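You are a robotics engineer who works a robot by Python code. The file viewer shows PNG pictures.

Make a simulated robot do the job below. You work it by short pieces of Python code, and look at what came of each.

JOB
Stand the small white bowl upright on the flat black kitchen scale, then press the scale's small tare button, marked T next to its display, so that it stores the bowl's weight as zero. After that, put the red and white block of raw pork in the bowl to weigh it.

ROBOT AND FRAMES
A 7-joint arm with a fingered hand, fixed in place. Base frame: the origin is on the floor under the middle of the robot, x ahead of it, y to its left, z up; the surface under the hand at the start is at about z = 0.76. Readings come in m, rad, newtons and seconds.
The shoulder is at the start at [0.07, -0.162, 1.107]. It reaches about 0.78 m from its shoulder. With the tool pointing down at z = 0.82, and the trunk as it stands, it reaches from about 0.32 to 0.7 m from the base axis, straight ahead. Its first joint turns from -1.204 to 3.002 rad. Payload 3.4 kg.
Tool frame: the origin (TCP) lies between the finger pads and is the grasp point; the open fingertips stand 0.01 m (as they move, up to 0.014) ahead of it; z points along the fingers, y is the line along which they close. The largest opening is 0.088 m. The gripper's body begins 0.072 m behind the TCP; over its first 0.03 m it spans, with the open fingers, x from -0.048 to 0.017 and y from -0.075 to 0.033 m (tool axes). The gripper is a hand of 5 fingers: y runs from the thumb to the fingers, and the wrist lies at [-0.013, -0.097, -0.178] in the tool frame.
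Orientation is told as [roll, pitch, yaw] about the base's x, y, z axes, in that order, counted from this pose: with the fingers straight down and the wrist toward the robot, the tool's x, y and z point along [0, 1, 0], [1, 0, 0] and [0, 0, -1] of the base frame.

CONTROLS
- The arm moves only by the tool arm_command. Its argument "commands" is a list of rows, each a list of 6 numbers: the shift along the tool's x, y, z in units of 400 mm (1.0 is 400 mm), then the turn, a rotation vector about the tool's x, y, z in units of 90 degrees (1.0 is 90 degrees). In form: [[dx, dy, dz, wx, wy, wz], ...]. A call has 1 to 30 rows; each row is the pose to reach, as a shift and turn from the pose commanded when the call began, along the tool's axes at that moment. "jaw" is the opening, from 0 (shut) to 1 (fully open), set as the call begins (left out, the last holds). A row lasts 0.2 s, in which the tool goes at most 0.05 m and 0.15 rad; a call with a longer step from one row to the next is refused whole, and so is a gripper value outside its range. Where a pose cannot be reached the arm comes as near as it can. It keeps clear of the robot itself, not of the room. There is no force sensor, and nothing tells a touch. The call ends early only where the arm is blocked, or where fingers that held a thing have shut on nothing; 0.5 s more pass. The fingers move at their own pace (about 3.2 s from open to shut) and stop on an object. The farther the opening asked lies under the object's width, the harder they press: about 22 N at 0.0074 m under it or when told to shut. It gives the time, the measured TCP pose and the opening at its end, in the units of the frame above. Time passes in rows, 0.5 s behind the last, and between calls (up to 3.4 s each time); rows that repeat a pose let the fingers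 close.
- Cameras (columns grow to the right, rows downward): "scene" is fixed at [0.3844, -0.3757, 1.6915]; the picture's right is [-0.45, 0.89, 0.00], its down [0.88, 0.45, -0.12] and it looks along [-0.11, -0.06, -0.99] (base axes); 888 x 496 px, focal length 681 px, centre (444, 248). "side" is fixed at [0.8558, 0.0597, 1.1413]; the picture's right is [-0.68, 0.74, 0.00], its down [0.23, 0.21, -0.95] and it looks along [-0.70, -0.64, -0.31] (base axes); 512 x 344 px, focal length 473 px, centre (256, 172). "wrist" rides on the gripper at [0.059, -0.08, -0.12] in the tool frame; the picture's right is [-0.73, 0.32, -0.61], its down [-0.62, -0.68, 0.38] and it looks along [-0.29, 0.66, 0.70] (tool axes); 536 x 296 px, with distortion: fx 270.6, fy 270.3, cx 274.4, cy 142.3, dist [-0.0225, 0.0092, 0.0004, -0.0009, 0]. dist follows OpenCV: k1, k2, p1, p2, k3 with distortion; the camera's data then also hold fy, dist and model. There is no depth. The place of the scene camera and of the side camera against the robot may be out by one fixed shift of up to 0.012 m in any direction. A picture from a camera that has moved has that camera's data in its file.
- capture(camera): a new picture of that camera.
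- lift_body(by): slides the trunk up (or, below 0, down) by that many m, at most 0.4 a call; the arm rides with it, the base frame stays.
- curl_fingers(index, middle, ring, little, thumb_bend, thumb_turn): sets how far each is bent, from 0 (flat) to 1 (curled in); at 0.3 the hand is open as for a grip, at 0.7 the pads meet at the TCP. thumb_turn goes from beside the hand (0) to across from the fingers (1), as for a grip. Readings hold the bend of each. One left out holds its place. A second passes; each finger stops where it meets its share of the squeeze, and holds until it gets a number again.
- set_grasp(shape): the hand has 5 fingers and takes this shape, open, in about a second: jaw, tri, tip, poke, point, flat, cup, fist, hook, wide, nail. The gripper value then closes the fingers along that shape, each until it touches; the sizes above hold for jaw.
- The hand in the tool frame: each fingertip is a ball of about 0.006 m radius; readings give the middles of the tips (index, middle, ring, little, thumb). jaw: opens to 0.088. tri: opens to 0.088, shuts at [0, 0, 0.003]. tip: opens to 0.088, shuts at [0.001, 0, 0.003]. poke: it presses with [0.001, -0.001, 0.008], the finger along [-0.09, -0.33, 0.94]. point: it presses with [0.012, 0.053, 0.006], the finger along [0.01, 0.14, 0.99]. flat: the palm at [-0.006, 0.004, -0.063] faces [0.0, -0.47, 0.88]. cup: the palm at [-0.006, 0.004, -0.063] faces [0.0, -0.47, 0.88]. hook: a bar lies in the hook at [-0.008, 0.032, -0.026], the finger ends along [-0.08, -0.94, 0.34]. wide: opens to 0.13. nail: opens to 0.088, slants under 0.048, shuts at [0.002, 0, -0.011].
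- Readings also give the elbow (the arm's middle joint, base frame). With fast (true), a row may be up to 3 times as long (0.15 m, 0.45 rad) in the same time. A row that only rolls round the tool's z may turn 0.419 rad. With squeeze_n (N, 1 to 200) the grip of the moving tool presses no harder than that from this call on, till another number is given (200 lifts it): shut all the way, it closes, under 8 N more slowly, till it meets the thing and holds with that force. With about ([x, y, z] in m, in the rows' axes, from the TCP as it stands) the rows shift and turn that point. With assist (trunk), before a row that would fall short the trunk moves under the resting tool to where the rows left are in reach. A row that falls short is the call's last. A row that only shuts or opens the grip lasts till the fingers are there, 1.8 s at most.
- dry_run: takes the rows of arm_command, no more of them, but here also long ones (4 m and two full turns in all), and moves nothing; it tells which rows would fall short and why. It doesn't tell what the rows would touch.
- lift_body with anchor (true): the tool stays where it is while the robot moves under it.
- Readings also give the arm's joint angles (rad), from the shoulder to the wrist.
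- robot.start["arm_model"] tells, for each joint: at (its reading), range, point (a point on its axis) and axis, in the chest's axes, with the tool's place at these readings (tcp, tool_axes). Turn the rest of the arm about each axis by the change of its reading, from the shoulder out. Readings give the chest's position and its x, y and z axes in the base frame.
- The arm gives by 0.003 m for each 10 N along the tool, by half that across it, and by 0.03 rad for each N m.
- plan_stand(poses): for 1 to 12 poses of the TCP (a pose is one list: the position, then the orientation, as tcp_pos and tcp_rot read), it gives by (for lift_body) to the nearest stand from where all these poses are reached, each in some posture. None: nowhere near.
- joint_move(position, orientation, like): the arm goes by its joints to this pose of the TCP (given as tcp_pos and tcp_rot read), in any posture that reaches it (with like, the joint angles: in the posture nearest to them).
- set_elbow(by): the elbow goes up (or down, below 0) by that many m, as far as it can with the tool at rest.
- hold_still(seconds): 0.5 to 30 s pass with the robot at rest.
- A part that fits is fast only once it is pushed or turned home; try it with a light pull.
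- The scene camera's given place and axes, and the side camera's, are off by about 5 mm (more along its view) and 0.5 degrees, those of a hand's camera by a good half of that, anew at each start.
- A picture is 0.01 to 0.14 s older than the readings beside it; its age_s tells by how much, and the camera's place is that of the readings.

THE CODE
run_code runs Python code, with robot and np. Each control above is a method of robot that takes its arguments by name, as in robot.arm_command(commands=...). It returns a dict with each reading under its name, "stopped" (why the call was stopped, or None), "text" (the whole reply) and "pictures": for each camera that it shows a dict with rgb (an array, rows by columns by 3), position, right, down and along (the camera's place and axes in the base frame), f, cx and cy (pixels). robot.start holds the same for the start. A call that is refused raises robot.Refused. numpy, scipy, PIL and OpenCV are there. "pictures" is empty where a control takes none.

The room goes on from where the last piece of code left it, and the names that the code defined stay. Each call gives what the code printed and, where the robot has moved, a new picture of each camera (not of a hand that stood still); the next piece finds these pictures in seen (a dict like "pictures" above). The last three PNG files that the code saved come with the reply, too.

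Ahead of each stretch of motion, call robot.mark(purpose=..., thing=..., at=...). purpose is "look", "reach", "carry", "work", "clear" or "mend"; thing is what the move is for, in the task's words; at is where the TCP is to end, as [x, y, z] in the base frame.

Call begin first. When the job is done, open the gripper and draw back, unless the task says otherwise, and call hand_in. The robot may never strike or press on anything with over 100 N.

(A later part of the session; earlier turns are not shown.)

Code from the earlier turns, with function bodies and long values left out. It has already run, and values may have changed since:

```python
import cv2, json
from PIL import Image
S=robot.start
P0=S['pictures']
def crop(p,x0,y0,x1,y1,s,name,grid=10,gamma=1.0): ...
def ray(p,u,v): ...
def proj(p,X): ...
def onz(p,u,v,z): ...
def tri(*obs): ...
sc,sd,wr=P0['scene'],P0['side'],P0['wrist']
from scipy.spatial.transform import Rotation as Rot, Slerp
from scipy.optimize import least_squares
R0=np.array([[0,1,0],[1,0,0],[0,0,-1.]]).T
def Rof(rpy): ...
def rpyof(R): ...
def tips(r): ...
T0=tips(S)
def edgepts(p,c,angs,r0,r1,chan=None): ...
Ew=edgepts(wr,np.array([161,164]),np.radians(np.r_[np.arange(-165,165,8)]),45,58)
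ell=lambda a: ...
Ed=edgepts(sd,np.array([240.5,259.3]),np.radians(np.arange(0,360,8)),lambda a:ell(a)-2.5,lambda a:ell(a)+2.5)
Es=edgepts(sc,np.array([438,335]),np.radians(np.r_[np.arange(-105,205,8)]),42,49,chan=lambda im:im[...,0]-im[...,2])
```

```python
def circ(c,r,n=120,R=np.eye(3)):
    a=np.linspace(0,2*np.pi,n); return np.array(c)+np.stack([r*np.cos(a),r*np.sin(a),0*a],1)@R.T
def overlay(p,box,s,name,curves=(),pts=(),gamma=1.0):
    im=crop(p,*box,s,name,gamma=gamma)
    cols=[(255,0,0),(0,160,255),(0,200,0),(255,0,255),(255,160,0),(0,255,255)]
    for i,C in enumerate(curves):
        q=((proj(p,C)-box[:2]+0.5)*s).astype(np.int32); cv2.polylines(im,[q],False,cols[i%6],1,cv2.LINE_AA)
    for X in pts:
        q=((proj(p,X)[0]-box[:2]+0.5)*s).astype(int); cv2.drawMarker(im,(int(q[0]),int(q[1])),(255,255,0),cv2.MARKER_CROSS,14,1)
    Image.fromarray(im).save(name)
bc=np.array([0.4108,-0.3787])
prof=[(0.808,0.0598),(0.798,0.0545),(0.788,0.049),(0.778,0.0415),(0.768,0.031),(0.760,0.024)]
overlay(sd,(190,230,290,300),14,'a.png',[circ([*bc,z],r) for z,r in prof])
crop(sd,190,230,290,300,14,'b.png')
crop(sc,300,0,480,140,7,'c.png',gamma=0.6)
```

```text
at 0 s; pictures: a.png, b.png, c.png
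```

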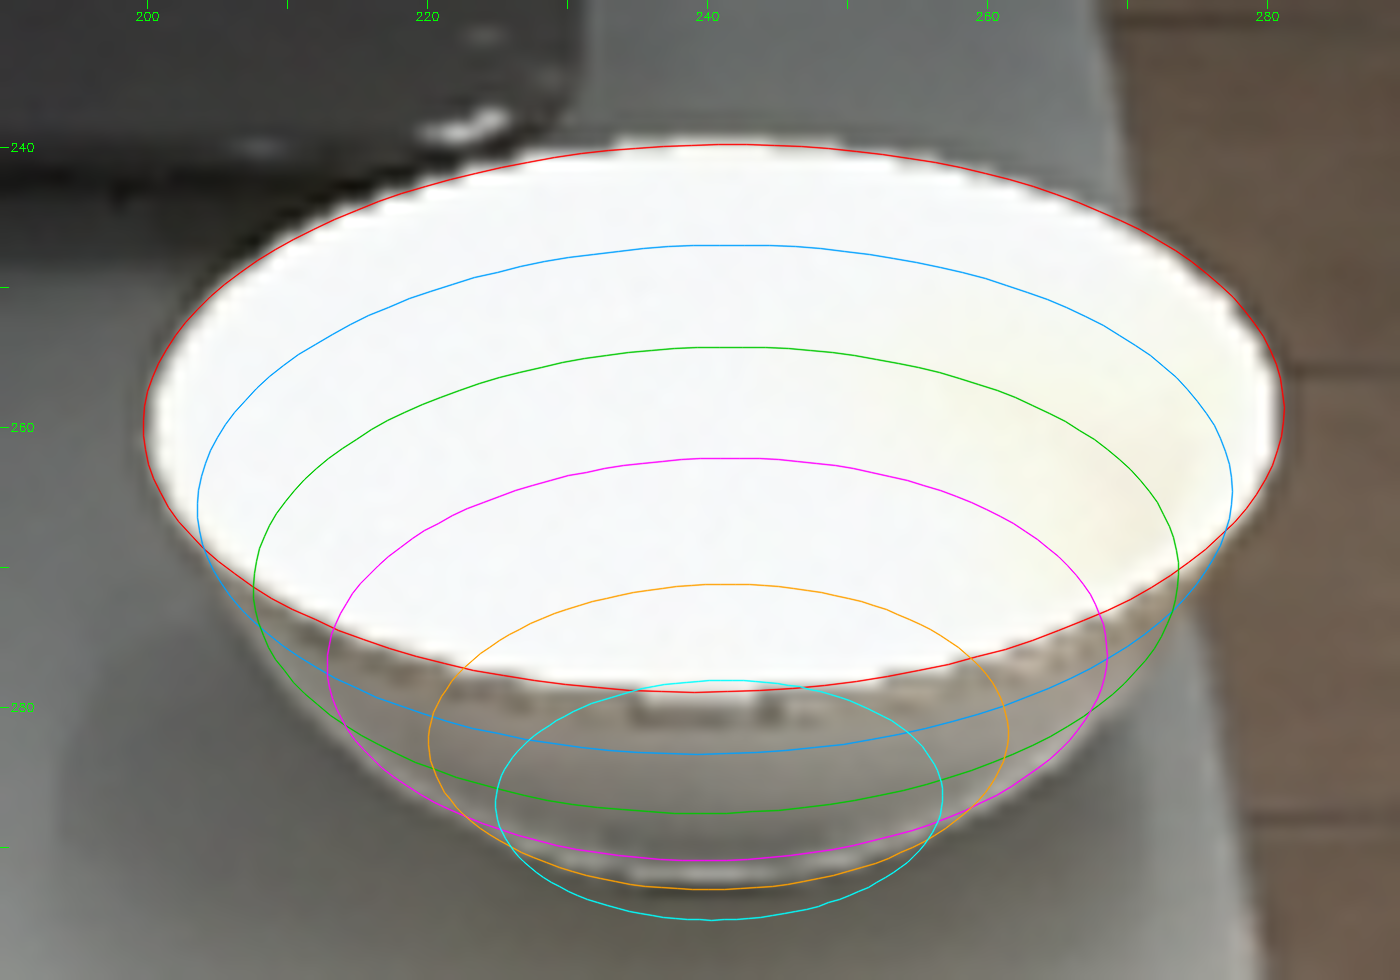

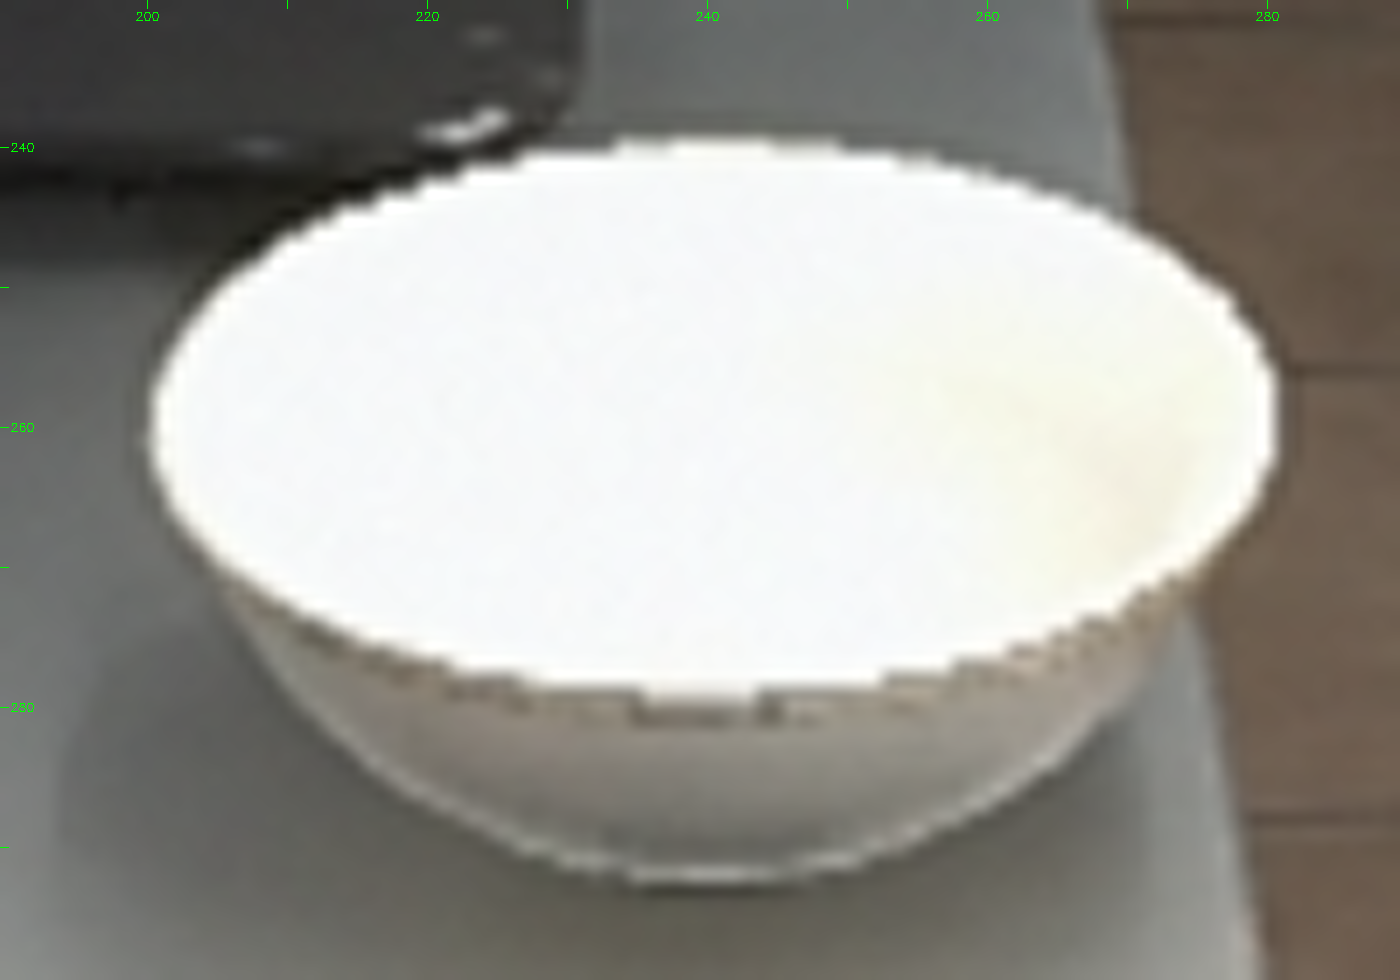

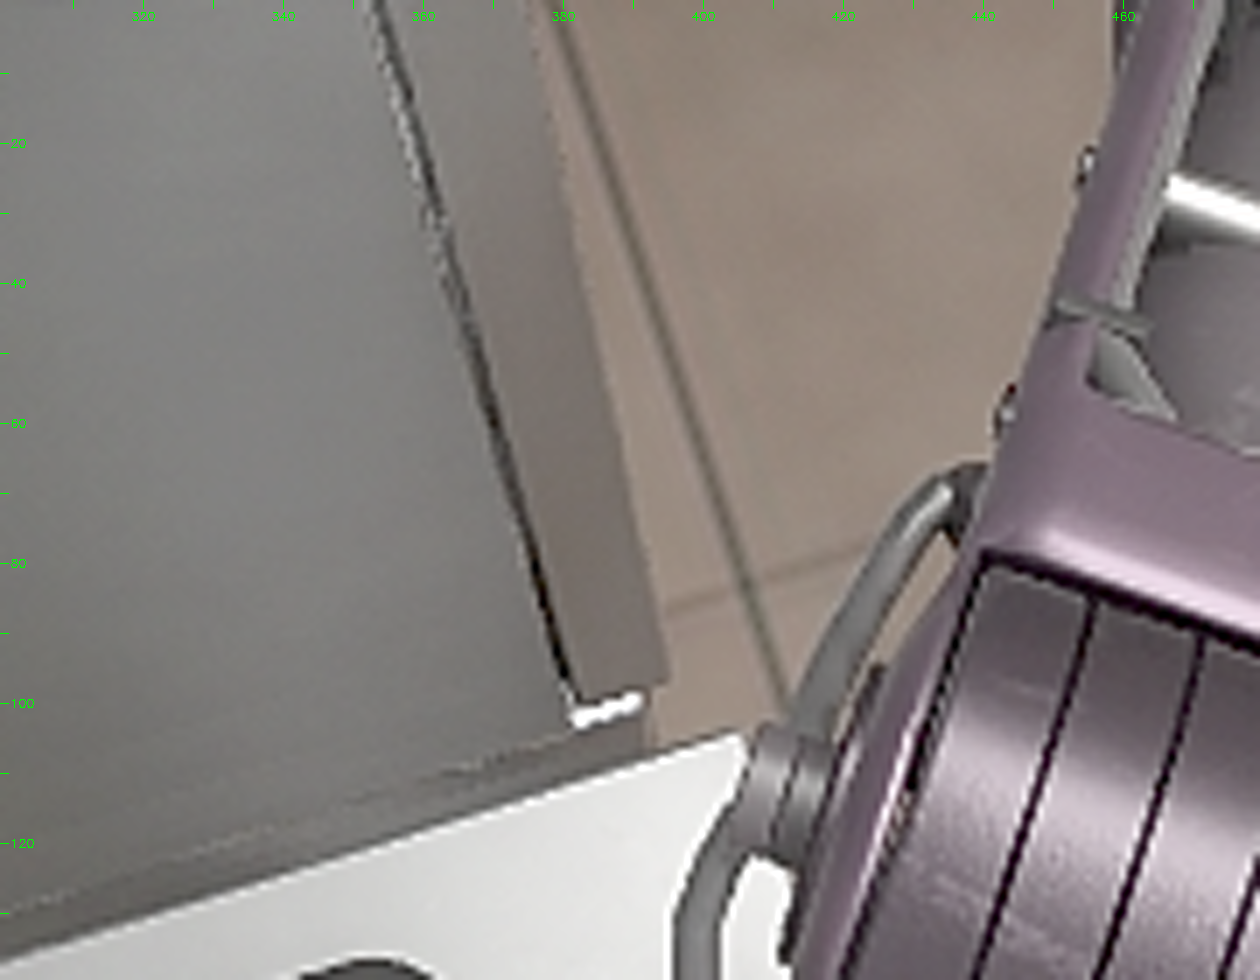

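```python
def adj(p,q):
    p=dict(p); Rm=Rot.from_rotvec(q[3:6]).as_matrix()
    p['position']=np.array(p['position'])+q[:3]
    for k in('right','down','along'): p[k]=Rm@np.array(p[k])
    return p
Es2=np.array([(392.2,335),(437,288.7),(483.6,335),(439,381.2),(406,367.5),(470.8,367),(470.3,302)])
pairs=[((351.2,157.3),(219.3,207),None),((348.3,177.2),(212.5,212.5),None),((366.3,171.7),(226,212.3),None),((379.4,213.6),(225.4,226),None),((361.5,219.4),(211.3,226),None),
((235.5,221),(127.5,216),None),((243.5,250),(122.5,225.5),(326,270.3)),((405.5,104),(263.5,206),None)]
def res(x):
    a,b,w=adj(sc,x[:6]),adj(sd,x[6:12]),adj(wr,x[12:18]); B=x[18:22]; zs=x[22]; X=x[23:].reshape(-1,3)
    r=[x[:3]/0.008,x[3:6]/0.007,x[6:9]/0.008,x[9:12]/0.007,x[12:15]/0.002,x[15:18]/0.004]
    for i,(pa,pb,pw) in enumerate(pairs):
        r+=[(proj(a,X[i])[0]-pa)/0.5,(proj(b,X[i])[0]-pb)/0.5]
        if pw: r.append((proj(w,X[i])[0]-pw)/0.7)
        if 0<i<7: r.append([(X[i,2]-zs)/0.0003])
    for p,E,s in((a,Es2,0.001),(b,Ed,0.002),(w,Ew,0.001)):
        Y=np.array([onz(p,*e,B[2]) for e in E]); r.append((np.hypot(Y[:,0]-B[0],Y[:,1]-B[1])-B[3])/s)
    r+=[(proj(b,T0[0])[0]-(225.3,141.6))/0.7,(proj(b,T0[4])[0]-(268.6,130.3))/1.0,(proj(w,T0[0])[0]-(288,130.3))/1.5,(proj(w,T0[1])[0]-(302,143))/2,(proj(w,T0[4])[0]-(231,281))/2.5]
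    r+=[(proj(a,T0[0])[0]-(405,308))/3,(proj(a,T0[3])[0]-(369,288.5))/3]
    return np.concatenate(r)
x0=np.r_[np.zeros(18),0.41,-0.378,0.808,0.0595,0.778,np.ravel([tri((sc,*a),(sd,*b))[0] for a,b,_ in pairs])]
o=least_squares(res,x0,x_scale=0.001); xb=o.x
print(o.cost,xb[:18].reshape(3,6),xb[18:23],xb[23:].reshape(-1,3),sep='\n')
scA,sdA,wrA=adj(sc,xb[:6]),adj(sd,xb[6:12]),adj(wr,xb[12:18])
print('scale corners',[onz(scA,*e,xb[22]) for e in[(208,182),(363,132),(399.5,250.5),(244,299)]])
print('cabinet',onz(scA,394,97,0.1))
print('pork',[onz(scA,*e,0.783) for e in[(304,360),(338,373),(318,423),(284,409)]])
U=np.array([0.697,-0.717,0]);V=np.array([0.717,0.697,0])
```

```text
11.968735157255562
[[ 0.0094  0.004   0.0011  0.0002 -0.0104  0.0039]
 [-0.0035 -0.0018  0.003   0.0081 -0.0025  0.0005]
 [-0.0003  0.0001 -0.0021  0.0025  0.0012 -0.0013]]
[ 0.4088 -0.3772  0.8068  0.059   0.7763]
[[ 0.2491 -0.594   0.778 ]
 [ 0.2754 -0.585   0.7764]
 [ 0.2571 -0.5665  0.7764]
 [ 0.3005 -0.5232  0.7763]
 [ 0.3188 -0.5413  0.7763]
 [ 0.399  -0.693   0.7764]
 [ 0.4289 -0.664   0.7763]
 [ 0.1425 -0.5676  0.7556]]
scale corners [array([ 0.3692, -0.753 ,  0.7763]), array([ 0.21  , -0.5968,  0.7763]), array([ 0.3329, -0.4755,  0.7763]), array([ 0.4865, -0.631 ,  0.7763])]
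cabinet [-0.0364 -0.7371  0.1   ]
pork [array([ 0.5198, -0.5194,  0.783 ]), array([ 0.5141, -0.4715,  0.783 ]), array([ 0.5828, -0.4643,  0.783 ]), array([ 0.5874, -0.5124,  0.783 ])]
at 0 s; pictures: none, as the robot has not moved
```

```python
from scipy.interpolate import CubicSpline
cmd={'p':np.array(S['tcp_pos']),'R':Rof(S['tcp_rot'])}
def RY(yaw,pitch,roll=0): return Rof(np.radians([roll,pitch,yaw]))
def rows_of(poses):
    return [[*(cmd['R'].T@(p-cmd['p'])/0.4),*(Rot.from_matrix(cmd['R'].T@R).as_rotvec()/(np.pi/2))] for p,R in poses]
def bez(P,t):
    P=[np.array(p,float) for p in P]
    while len(P)>1: P=[a*(1-t)+b*t for a,b in zip(P,P[1:])]
    return P[0]
def path(ctrl,R1,n,p0=None,Rs=None,rot=(0,1),ease=0.7):
    p0=cmd['p'] if p0 is None else p0; Rs=cmd['R'] if Rs is None else Rs
    ts=np.linspace(0,1,200); Q=np.array([bez([p0,*ctrl],t) for t in ts])
    L=np.r_[0,np.cumsum(np.linalg.norm(np.diff(Q,axis=0),axis=1))]+ts*1e-9
    rv=Rot.from_matrix(Rs.T@R1).as_rotvec(); out=[]
    for i in range(1,n+1):
        t=i/n; s=ease*(3*t*t-2*t**3)+(1-ease)*t
        p=np.array([np.interp(s*L[-1],L,Q[:,k]) for k in range(3)])
        a=np.clip((s-rot[0])/(rot[1]-rot[0]),0,1)
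        out.append((p,Rs@Rot.from_rotvec(rv*a).as_matrix()))
    return out
def steps(poses):
    P=[(cmd['p'],cmd['R'])]+poses
    return max(np.linalg.norm(a[0]-b[0]) for a,b in zip(P,P[1:])),max(Rot.from_matrix(a[1].T@b[1]).magnitude() for a,b in zip(P,P[1:]))
def dry(poses):
    print(steps(poses)); r=robot.dry_run(commands=np.array(rows_of(poses)).tolist()); print(r['text']); return r
log=[]
def go(poses,**kw):
    r=robot.arm_command(commands=np.array(rows_of(poses)).tolist(),**kw)
    cmd['p'],cmd['R']=poses[-1][0].copy(),poses[-1][1].copy()
    print(r['text']); print('stopped',r['stopped'],'err',np.array(r['tcp_pos'])-cmd['p'],Rot.from_matrix(Rof(r['tcp_rot'])@cmd['R'].T).as_rotvec())
    log.append(r); return r
B=np.array([0.409,-0.3773,0.807])
def bowlgrasp(B,yaw,pitch=-36):
    R=RY(yaw,pitch); h=np.array([np.cos(np.radians(yaw)),np.sin(np.radians(yaw)),0])
    return B-0.0495*h-[0,0,0.0145]-0.003*R[:,2],R
SC=np.array([0.350,-0.614,0.7763])
for yaw,yaw2 in((-20,-45),(-30,-50),(-45,-55)):
    g,Rg=bowlgrasp(B,yaw); pre=g-0.05*Rg[:,2]
    g2,Rg2=bowlgrasp(SC+0.005*U+[0,0,0.048],yaw2)
    ps=path([pre-0.04*Rg[:,2],pre],Rg,10)+[(g,Rg)]+path([g+[0,0,0.09],g2+[0,0,0.08],g2],Rg2,12,g,Rg)
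    print(yaw,g,g2); r=dry(ps)
print(r.keys())
```

```text
-20 [ 0.3608 -0.3598  0.7949] [ 0.3172 -0.5813  0.8122]
(np.float64(0.04999999999999997), 0.09539877422028141)
would fall short: row 6, 7, 8, 9, 10 (row 6: joint 4 at its end (1 is at the shoulder); short by 0.022 m and 0.105 rad; another posture of the arm reaches the last pose; with assist the robot looks for a place from which the rows are in reach)
fingertips at the last pose, as now bent (base frame): [[0.349, -0.606, 0.841], [0.34, -0.617, 0.841], [0.329, -0.625, 0.843], [0.312, -0.627, 0.855], [0.289, -0.552, 0.784]]
-30 [ 0.3646 -0.3517  0.7949] [ 0.3205 -0.5783  0.8122]
(np.float64(0.04999999999999997), 0.10829349862635188)
would fall short: row 5, 6, 7, 8, 9, 10, 11, 12, 13, 14 (row 5: joint 4 at its end (1 is at the shoulder); short by 0.017 m and 0.07 rad; another posture of the arm reaches the last pose; with assist the robot looks for a place from which the rows are in reach)
fingertips at the last pose, as now bent (base frame): [[0.35, -0.605, 0.841], [0.34, -0.616, 0.841], [0.329, -0.623, 0.843], [0.312, -0.623, 0.855], [0.294, -0.547, 0.784]]
-45 [ 0.3728 -0.3411  0.7949] [ 0.3241 -0.5756  0.8122]
(np.float64(0.04999999999999999), 0.13280455463915442)
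would fall short: row 4, 5, 6, 7, 8, 9, 10, 11, 12, 13, 14, 15, 16 (row 4: joint 4 at its end (1 is at the shoulder); short by 0.004 m and 0.017 rad; another posture of the arm reaches the last pose; with assist the robot looks for a place from which the rows are in reach)
fingertips at the last pose, as now bent (base frame): [[0.351, -0.605, 0.841], [0.341, -0.614, 0.841], [0.328, -0.621, 0.843], [0.311, -0.619, 0.855], [0.301, -0.542, 0.784]]
dict_keys(['stopped', 'text', 'would fall short', 'fingertips at the last pose, as now bent (base frame)', 'pictures'])
at 0 s; pictures: scene, wrist, side
```

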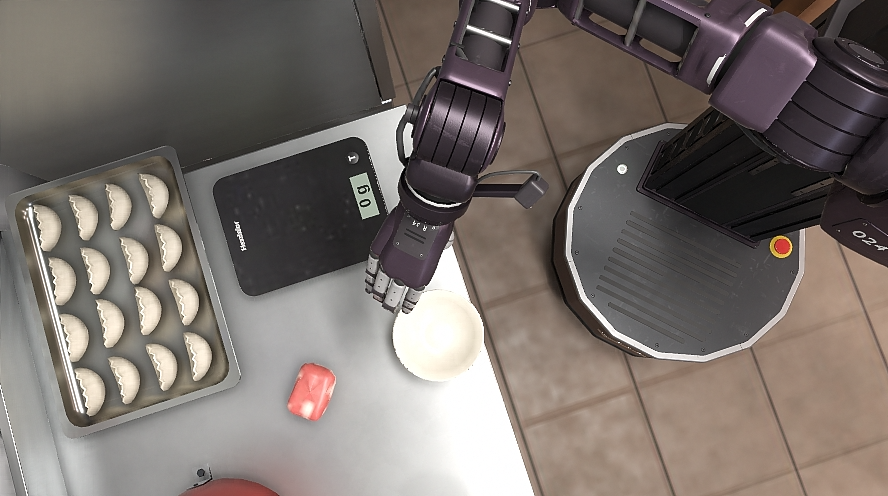

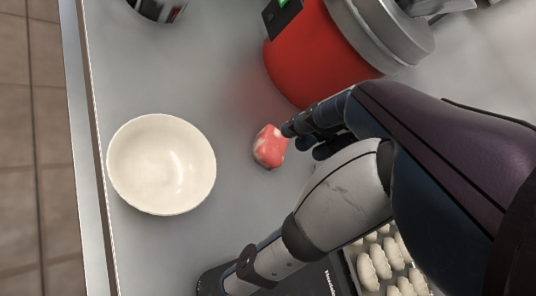

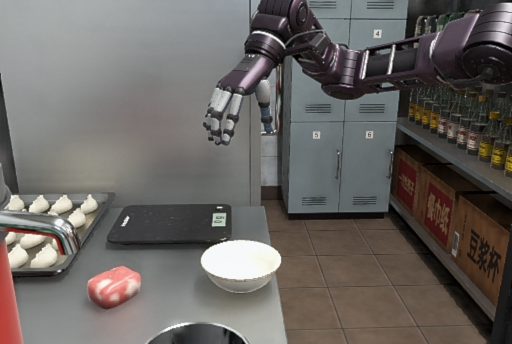

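```python
AM=S['arm_model']
def fk(q,chest=np.array(S['chest position'])):
    Rr=np.eye(3);t=np.zeros(3);pts=[]
    for i in range(7):
        a=np.array(AM['axis'][i]);a/=np.linalg.norm(a);p=np.array(AM['point'][i]);pts.append(Rr@p+t+chest)
        Ri=Rot.from_rotvec(a*(q[i]-AM['at'][i])).as_matrix(); t=Rr@(p-Ri@p)+t; Rr=Rr@Ri
    return Rr@np.array(AM['tcp'])+t+chest,Rr@np.array(AM['tool_axes']).T,np.array(pts)
rng=np.array(AM['range'])
def ik(p,R,q0,chest=np.array(S['chest position'])):
    def f(q):
        a,b,_=fk(q,chest); return np.r_[(a-p)*10,Rot.from_matrix(b@R.T).as_rotvec()*3,(q-q0)*0.03]
    o=least_squares(f,np.clip(q0,rng[:,0]+1e-3,rng[:,1]-1e-3),bounds=(rng[:,0],rng[:,1])); return o.x,np.linalg.norm(o.fun[:6])
for yaw,yaw2 in((0,-30),(-10,-40)):
    g,Rg=bowlgrasp(B,yaw); pre=g-0.04*Rg[:,2]
    g2,Rg2=bowlgrasp(SC+0.005*U+[0,0,0.048],yaw2)
    ps=path([pre-0.02*Rg[:,2],pre],Rg,8)+[(g,Rg)]+path([g+[0,0,0.08],g2+[0,0,0.07],g2],Rg2,12,g,Rg)
    print(yaw,g,g2); r=dry(ps)
    q=np.array(S['joint angles'])
    for i,(p,R) in enumerate(ps):
        q,e=ik(p,R,q)
        if i%2==0: print(i,q.round(2),round(e,3),fk(q)[2][3])
```

```text
0 [ 0.3577 -0.3773  0.7949] [ 0.3091 -0.592   0.8122]
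(np.float64(0.040000000000000015), 0.10397879049801013)
every row is in reach
fingertips at the last pose, as now bent (base frame): [[0.347, -0.607, 0.841], [0.341, -0.62, 0.841], [0.332, -0.631, 0.843], [0.316, -0.637, 0.855], [0.274, -0.571, 0.784]]
0 [-0.77  1.14  1.18  2.16  1.37 -1.35  0.19] 0.0 [ 0.0043 -0.4533  1.0244]
2 [-0.77  0.93  1.07  2.28  1.23 -1.14  0.13] 0.0 [-0.036  -0.4234  0.9783]
4 [-0.76  0.65  0.91  2.32  1.1  -0.85 -0.06] 0.0 [-0.078  -0.3659  0.9256]
6 [-0.78  0.49  0.76  2.25  1.16 -0.55 -0.34] 0.0 [-0.1003 -0.3243  0.9041]
8 [-0.68  0.49  0.59  2.09  1.19 -0.41 -0.5 ] 0.0 [-0.0787 -0.3216  0.8858]
10 [-0.65  0.44  0.68  2.17  1.07 -0.53 -0.36] 0.0 [-0.0762 -0.3102  0.8763]
12 [-0.64  0.45  0.81  2.18  1.04 -0.61 -0.25] 0.0 [-0.0745 -0.3159  0.8791]
14 [-0.64  0.49  0.92  2.09  1.06 -0.62 -0.22] 0.0 [-0.0724 -0.3277  0.8862]
16 [-0.62  0.53  0.97  1.95  1.08 -0.59 -0.24] 0.0 [-0.0665 -0.3384  0.8908]
18 [-0.59  0.55  0.97  1.8   1.08 -0.52 -0.28] 0.0 [-0.0576 -0.3431  0.8894]
20 [-0.55  0.52  0.94  1.74  1.04 -0.47 -0.3 ] 0.0 [-0.0498 -0.3357  0.8791]
-10 [ 0.3585 -0.3684  0.7949] [ 0.3142 -0.5846  0.8122]
(np.float64(0.03999999999999999), 0.10779832828231328)
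every row is in reach
fingertips at the last pose, as now bent (base frame): [[0.348, -0.606, 0.841], [0.341, -0.618, 0.841], [0.33, -0.627, 0.843], [0.313, -0.63, 0.855], [0.283, -0.558, 0.784]]
0 [-0.77  1.14  1.18  2.17  1.36 -1.35  0.21] 0.0 [ 0.0045 -0.4534  1.0248]
2 [-0.77  0.93  1.06  2.33  1.13 -1.16  0.24] 0.0 [-0.0351 -0.4241  0.9789]
4 [-0.73  0.62  0.85  2.42  0.84 -0.91  0.18] 0.0 [-0.0765 -0.3586  0.9165]
6 [-0.72  0.38  0.68  2.38  0.68 -0.62  0.04] 0.0 [-0.0983 -0.2942  0.8816]
8 [-0.62  0.35  0.55  2.2   0.63 -0.47 -0.05] 0.0 [-0.0771 -0.2828  0.8613]
10 [-0.59  0.32  0.62  2.28  0.59 -0.59  0.01] 0.0 [-0.0713 -0.2761  0.8547]
12 [-0.57  0.35  0.74  2.3   0.59 -0.68  0.08] 0.0 [-0.0655 -0.2871  0.8568]
14 [-0.56  0.4   0.86  2.22  0.62 -0.71  0.12] 0.0 [-0.0601 -0.303   0.8625]
16 [-0.53  0.45  0.92  2.08  0.62 -0.68  0.12] 0.0 [-0.0517 -0.3154  0.8657]
18 [-0.49  0.46  0.93  1.93  0.59 -0.62  0.11] 0.0 [-0.0404 -0.3188  0.8626]
20 [-0.43  0.42  0.91  1.85  0.53 -0.57  0.09] 0.0 [-0.0298 -0.3083  0.8517]
at 0 s; pictures: scene, wrist, side
```

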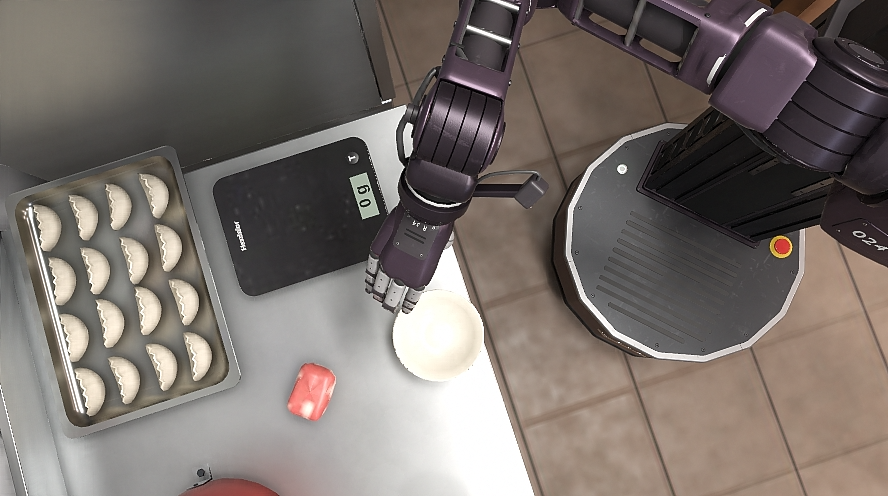

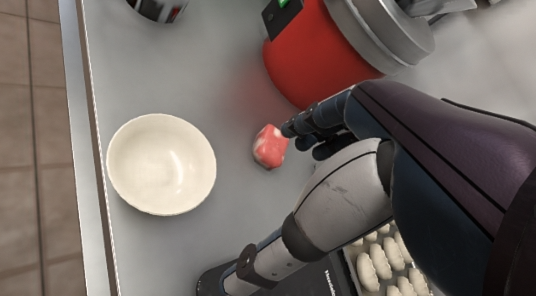

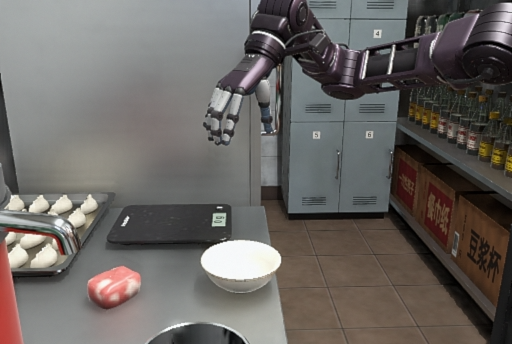

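```python
g,Rg=bowlgrasp(B,-8,-35); pre=g-0.04*Rg[:,2]
robot.mark(purpose='reach',thing='small white bowl',at=g.tolist())
r=robot.set_grasp(shape='tri'); print(r['text'])
r=go(path([pre-0.02*Rg[:,2],pre],Rg,9),jaw=0.36)
```

```text
t: 0.9
tcp_pos: [0.3464, -0.4241, 0.9744]
tcp_rot: [0.001, -0.002, 0.0]
finger_gap: 0.0866
shape: tri
bend: [0.31, 0.3, 0.92, 0.92, 0.3, 0.97]
fingertips: [[0.007, 0.0489, 0.002], [-0.0069, 0.0504, 0.0036], [-0.0209, -0.0069, -0.0427], [-0.031, -0.0073, -0.0466], [-0.0001, -0.0497, 0.001]]
joint angles: [-0.771, 1.197, 1.203, 2.126, 1.403, -1.41, 0.202]
elbow: [0.0149, -0.4597, 1.0372]
trunk travel left (down, up): [-0.593, 0.347]
chest position: [-0.001, -0.0023, 1.1058]
chest axes: [[1.0, -0.0001, 0.0003], [0.0001, 1.0, 0.0025], [-0.0003, -0.0025, 1.0]]
t: 3.8
tcp_pos: [0.3347, -0.3655, 0.8288]
tcp_rot: [0.006, -0.609, -0.144]
finger_gap: 0.03
shape: tri
bend: [0.56, 0.56, 0.95, 0.96, 0.56, 1.0]
fingertips: [[0.0068, 0.0209, 0.0042], [-0.007, 0.0217, 0.0035], [-0.0211, -0.0058, -0.0471], [-0.0309, -0.0066, -0.0519], [-0.0001, -0.0228, 0.0036]]
joint angles: [-0.745, 0.405, 0.649, 2.334, 0.702, -0.52, 0.014]
elbow: [-0.1059, -0.2976, 0.8873]
joints allow a turn about the tool's z of: [0.349, -0.349]
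trunk travel left (down, up): [-0.593, 0.347]
chest position: [-0.0015, -0.0021, 1.1074]
chest axes: [[1.0, 0.0, 0.0007], [0.0, 1.0, 0.0019], [-0.0007, -0.0019, 1.0]]
stopped None err [-0.0009  0.0015  0.0011] [ 0.0051  0.0012 -0.0009]
at 4 s; pictures: scene, wrist, side
```

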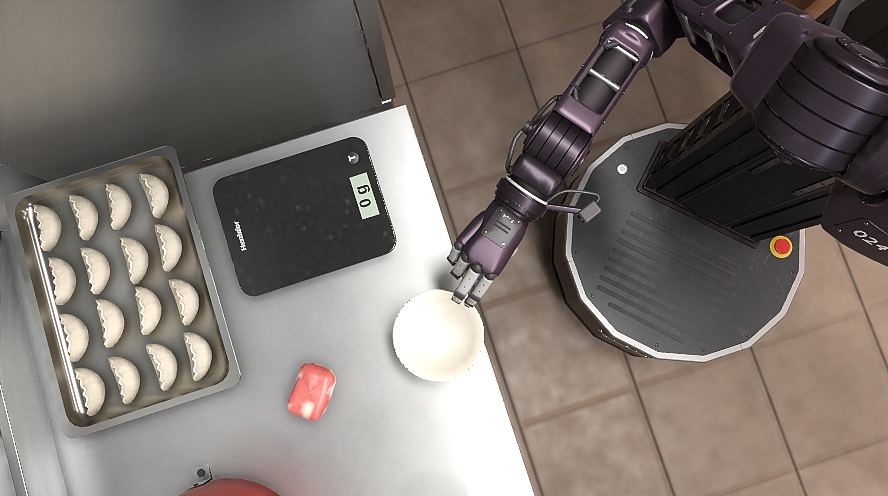

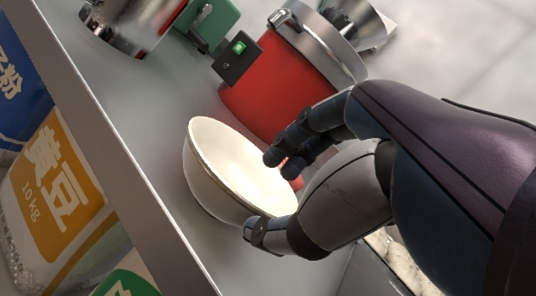

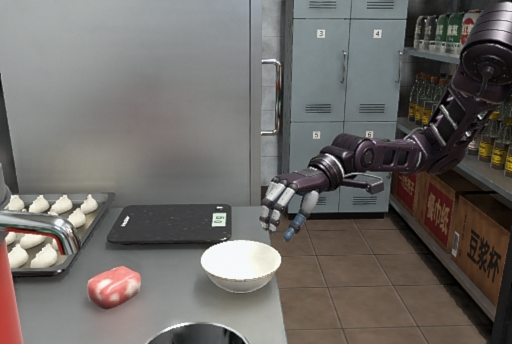

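```python
P1=dict(seen); r1=r
def adjw(p):
    # carry the hand camera's fitted mount error along with the camera
    A0=np.stack([wr['right'],wr['down'],wr['along']],1);A=np.stack([p['right'],p['down'],p['along']],1);M=A@A0.T
    return adj(p,np.r_[M@xb[12:15],M@xb[15:18]])
def cams(s): return {k:(adjw(p) if k=='wrist' else adj(p,xb[:6] if k=='scene' else xb[6:12])) for k,p in s.items()}
C=cams(P1)
def bowlcurves(B,R=np.eye(3),full=True):
    pr=[(0,0.059),(-0.01,0.0538),(-0.02,0.0485),(-0.03,0.041),(-0.04,0.03),(-0.047,0.024)]
    if not full: pr=[pr[0],pr[-1]]
    return [circ(B+R[:,2]*z,r,R=R) for z,r in pr]
overlay(C['wrist'],(160,95,330,260),7,'a.png',bowlcurves(B),tips(r1))
overlay(C['side'],(190,160,330,300),8,'b.png',bowlcurves(B,full=False),tips(r1))
overlay(C['scene'],(380,230,530,390),7,'c.png',bowlcurves(B,full=False),tips(r1))
```

```text
at 4 s; pictures: a.png, b.png, c.png
```

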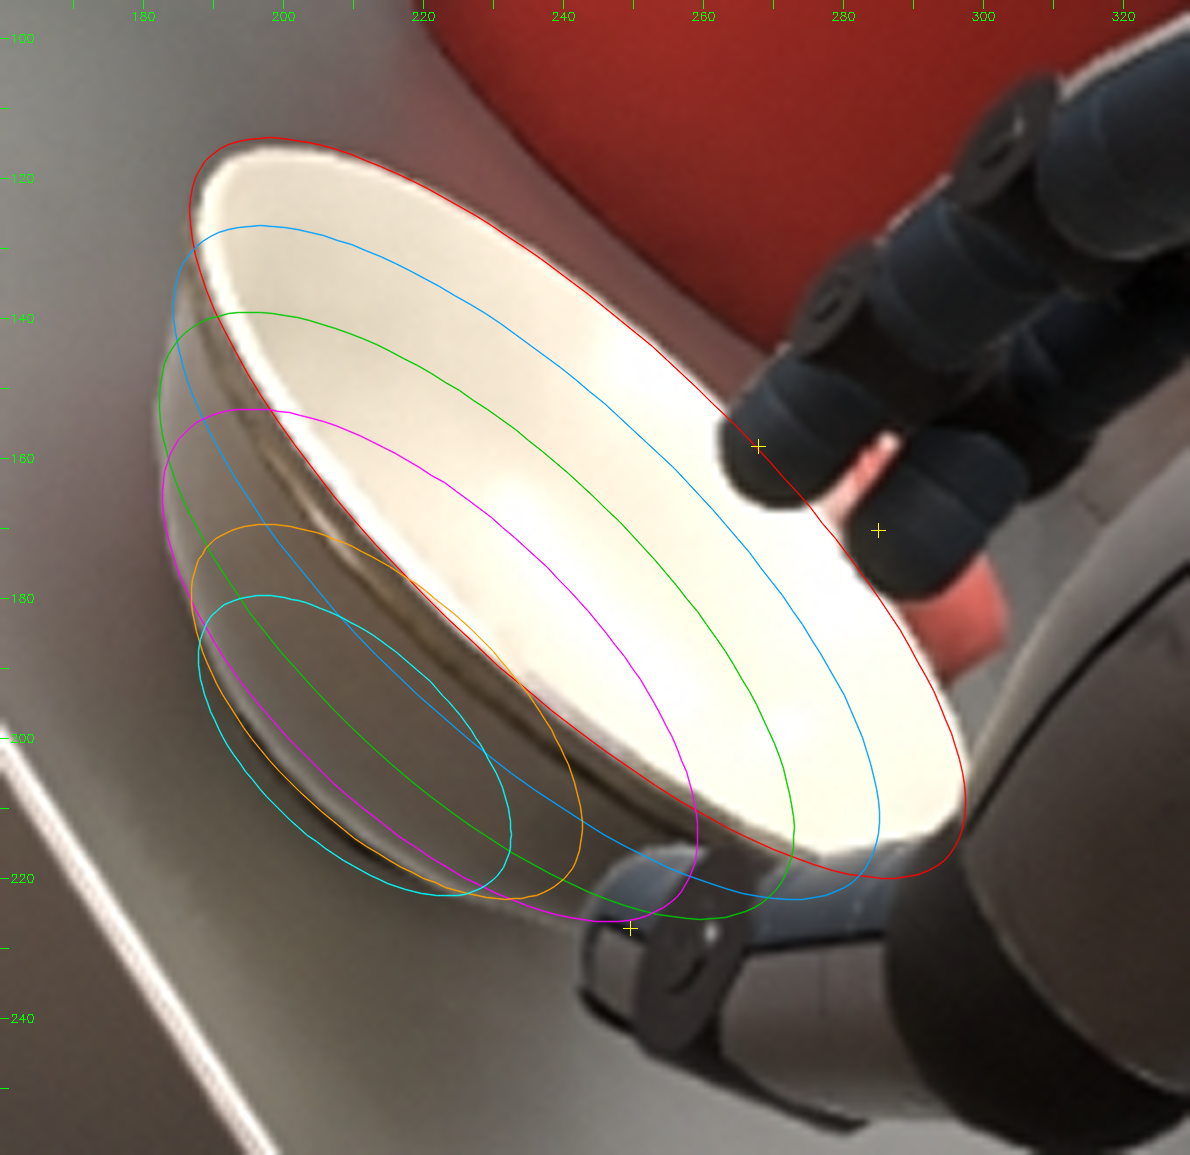

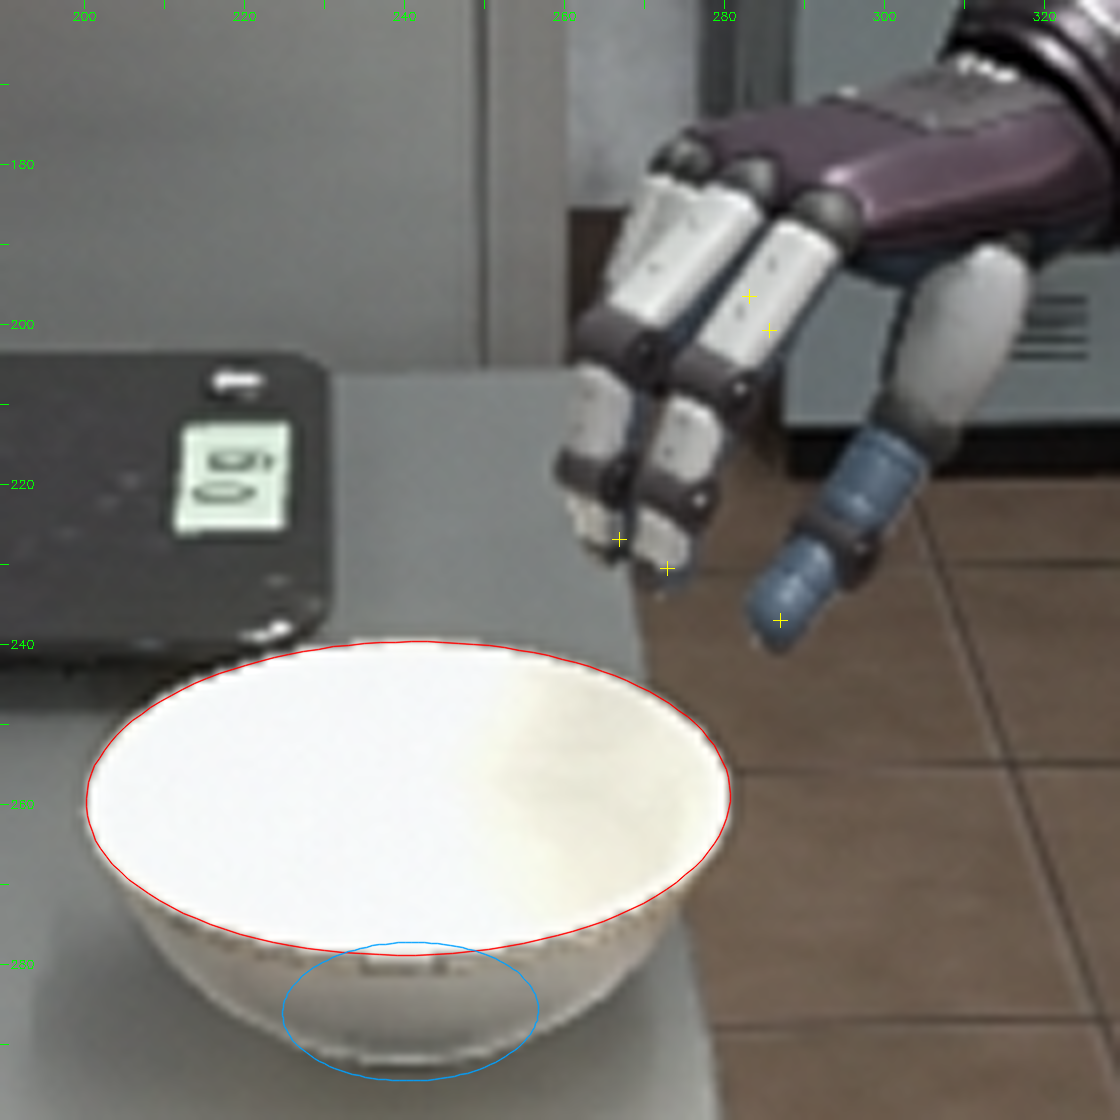

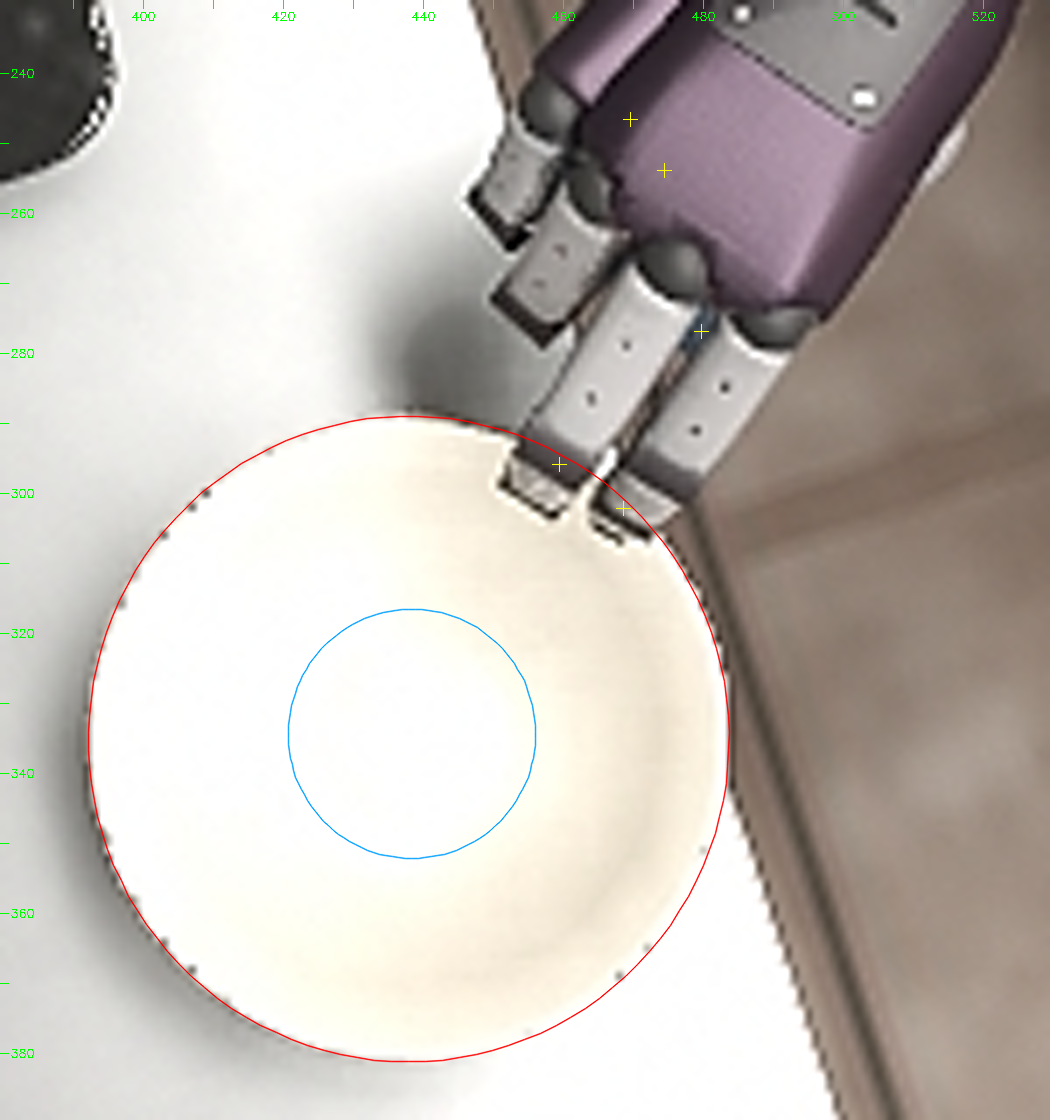

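```python
g=g+np.array([0.0005,-0.0012,-0.0012])
robot.mark(purpose='reach',thing='small white bowl',at=g.tolist())
r=go(path([g],Rg,4))
r=go([(g,Rg)],jaw=0.0)
```

```text
t: 4.9
tcp_pos: [0.3587, -0.3712, 0.7958]
tcp_rot: [0.006, -0.609, -0.144]
finger_gap: 0.03
shape: tri
bend: [0.56, 0.56, 0.95, 0.96, 0.56, 1.0]
fingertips: [[0.0068, 0.0209, 0.0042], [-0.007, 0.0217, 0.0035], [-0.0211, -0.0058, -0.0471], [-0.0309, -0.0066, -0.0519], [-0.0001, -0.0228, 0.0036]]
joint angles: [-0.653, 0.417, 0.546, 2.194, 0.667, -0.456, -0.026]
elbow: [-0.079, -0.301, 0.8691]
joints allow a turn about the tool's z of: [0.698, -0.524]
trunk travel left (down, up): [-0.593, 0.347]
chest position: [-0.0013, -0.0022, 1.1074]
chest axes: [[1.0, 0.0, 0.0005], [0.0, 1.0, 0.002], [-0.0005, -0.002, 1.0]]
stopped None err [-0.0001  0.0002  0.002 ] [ 0.0051  0.0012 -0.0009]
t: 6.4
tcp_pos: [0.3582, -0.3712, 0.796]
tcp_rot: [0.006, -0.608, -0.143]
finger_gap: 0.0
shape: tri
bend: [0.69, 0.71, 0.96, 0.97, 0.7, 1.0]
fingertips: [[0.0085, 0.0032, 0.0037], [-0.0087, 0.0053, 0.0026], [-0.022, -0.006, -0.0475], [-0.0298, -0.0071, -0.0528], [-0.0008, -0.0063, 0.0019]]
joint angles: [-0.653, 0.417, 0.548, 2.196, 0.667, -0.457, -0.026]
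elbow: [-0.079, -0.301, 0.8691]
joints allow a turn about the tool's z of: [0.698, -0.524]
trunk travel left (down, up): [-0.593, 0.347]
chest position: [-0.0014, -0.0022, 1.1073]
chest axes: [[1.0, 0.0, 0.0006], [0.0, 1.0, 0.0019], [-0.0006, -0.0019, 1.0]]
stopped None err [-0.0006  0.0002  0.0022] [0.0053 0.0021 0.0001]
at 6 s; pictures: scene, wrist, side
```

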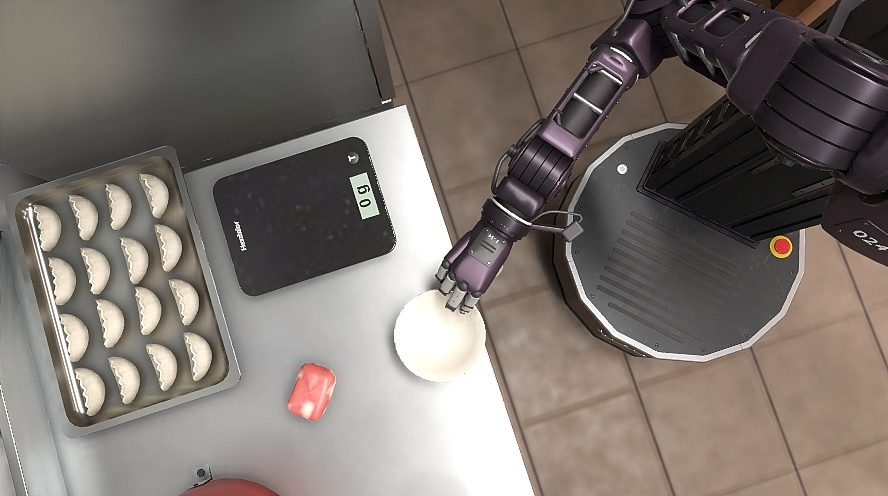

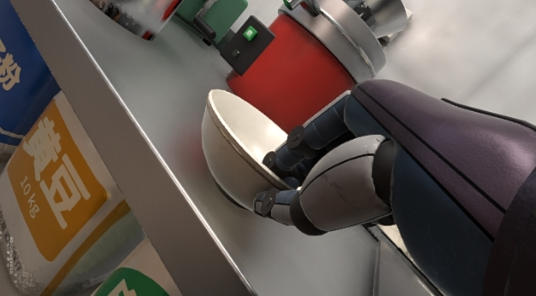

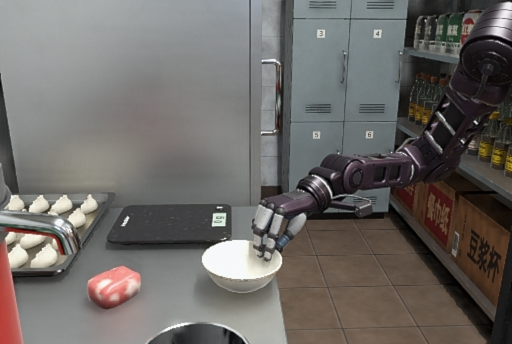

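```python
P2=dict(seen); r2=r; C=cams(P2)
overlay(C['wrist'],(180,70,360,250),6,'a.png',bowlcurves(B,full=False),tips(r),gamma=0.7)
overlay(C['side'],(190,180,330,300),8,'b.png',bowlcurves(B,full=False),tips(r))
```

```text
at 6 s; pictures: a.png, b.png
```

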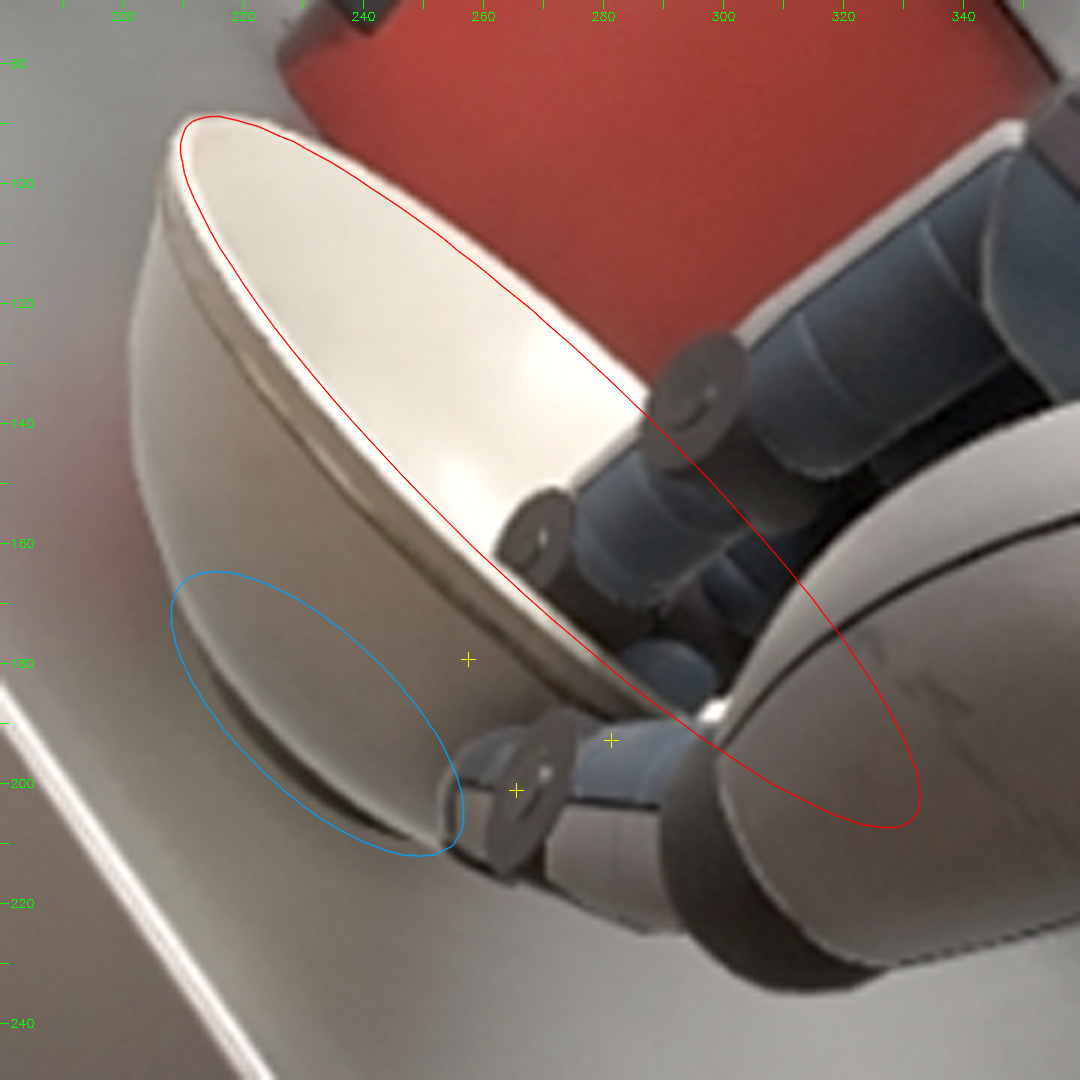

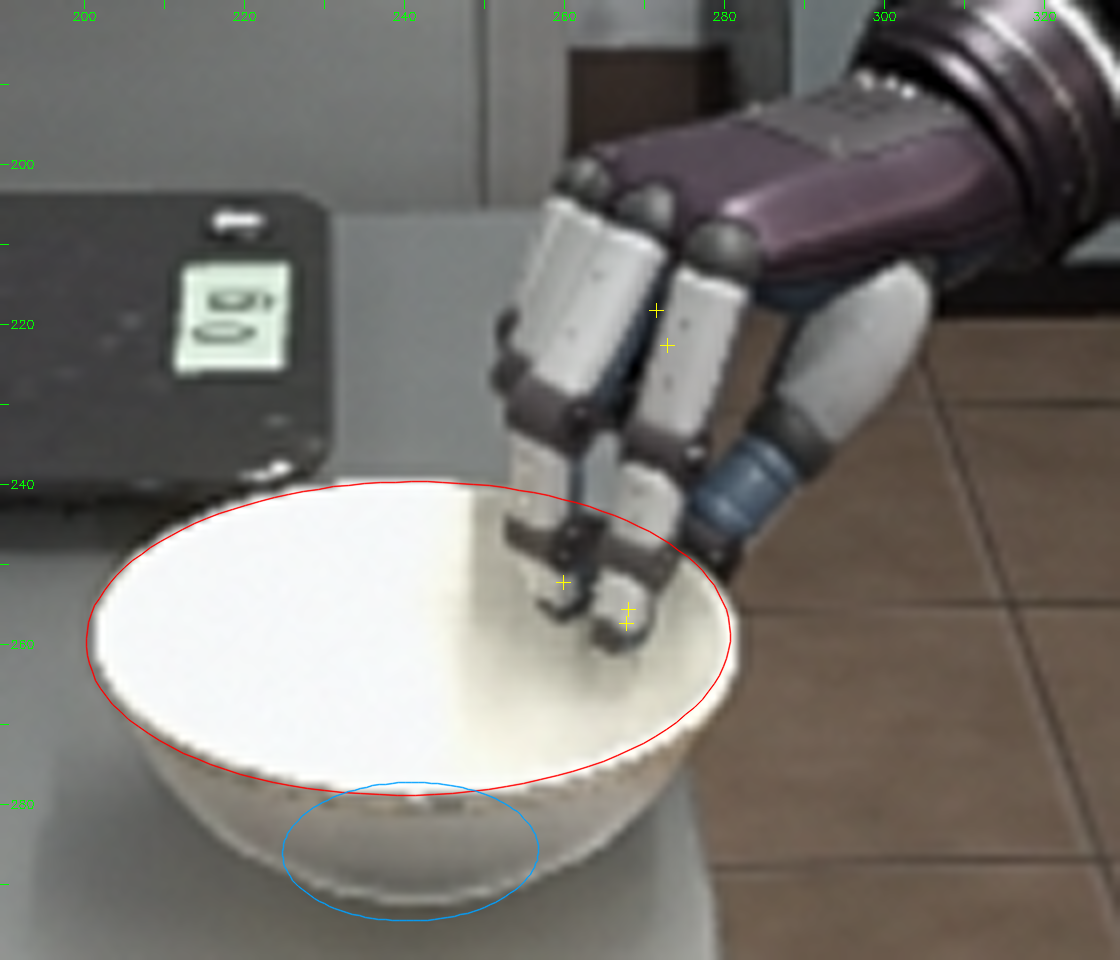

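```python
g2,Rg2=bowlgrasp(SC+0.005*U+[0,0,0.047],-40,-35)
robot.mark(purpose='carry',thing='small white bowl',at=g2.tolist())
r=go(path([g+[0,0,0.025],g+[0,-0.008,0.04]],Rg,5))
P3={k:v for k,v in r['pictures'].items()}; print(P3.keys())
```

```text
t: 7.9
tcp_pos: [0.3575, -0.3792, 0.8353]
tcp_rot: [0.006, -0.606, -0.141]
finger_gap: 0.0
shape: tri
bend: [0.7, 0.71, 1.0, 1.0, 0.7, 1.0]
fingertips: [[0.0079, 0.0012, 0.0035], [-0.0087, 0.0053, 0.0026], [-0.0208, -0.0058, -0.0537], [-0.031, -0.0046, -0.059], [-0.0008, -0.0063, 0.0019]]
joint angles: [-0.66, 0.466, 0.642, 2.283, 0.698, -0.572, 0.044]
elbow: [-0.077, -0.3165, 0.8837]
joints allow a turn about the tool's z of: [1.047, -0.524]
trunk travel left (down, up): [-0.593, 0.347]
chest position: [-0.0013, -0.0024, 1.1074]
chest axes: [[1.0, 0.0, 0.0006], [0.0, 1.0, 0.0021], [-0.0006, -0.0021, 1.0]]
stopped None err [-0.0013  0.0002  0.0015] [0.0056 0.0041 0.0021]
dict_keys([])
at 8 s; pictures: scene, wrist, side
```

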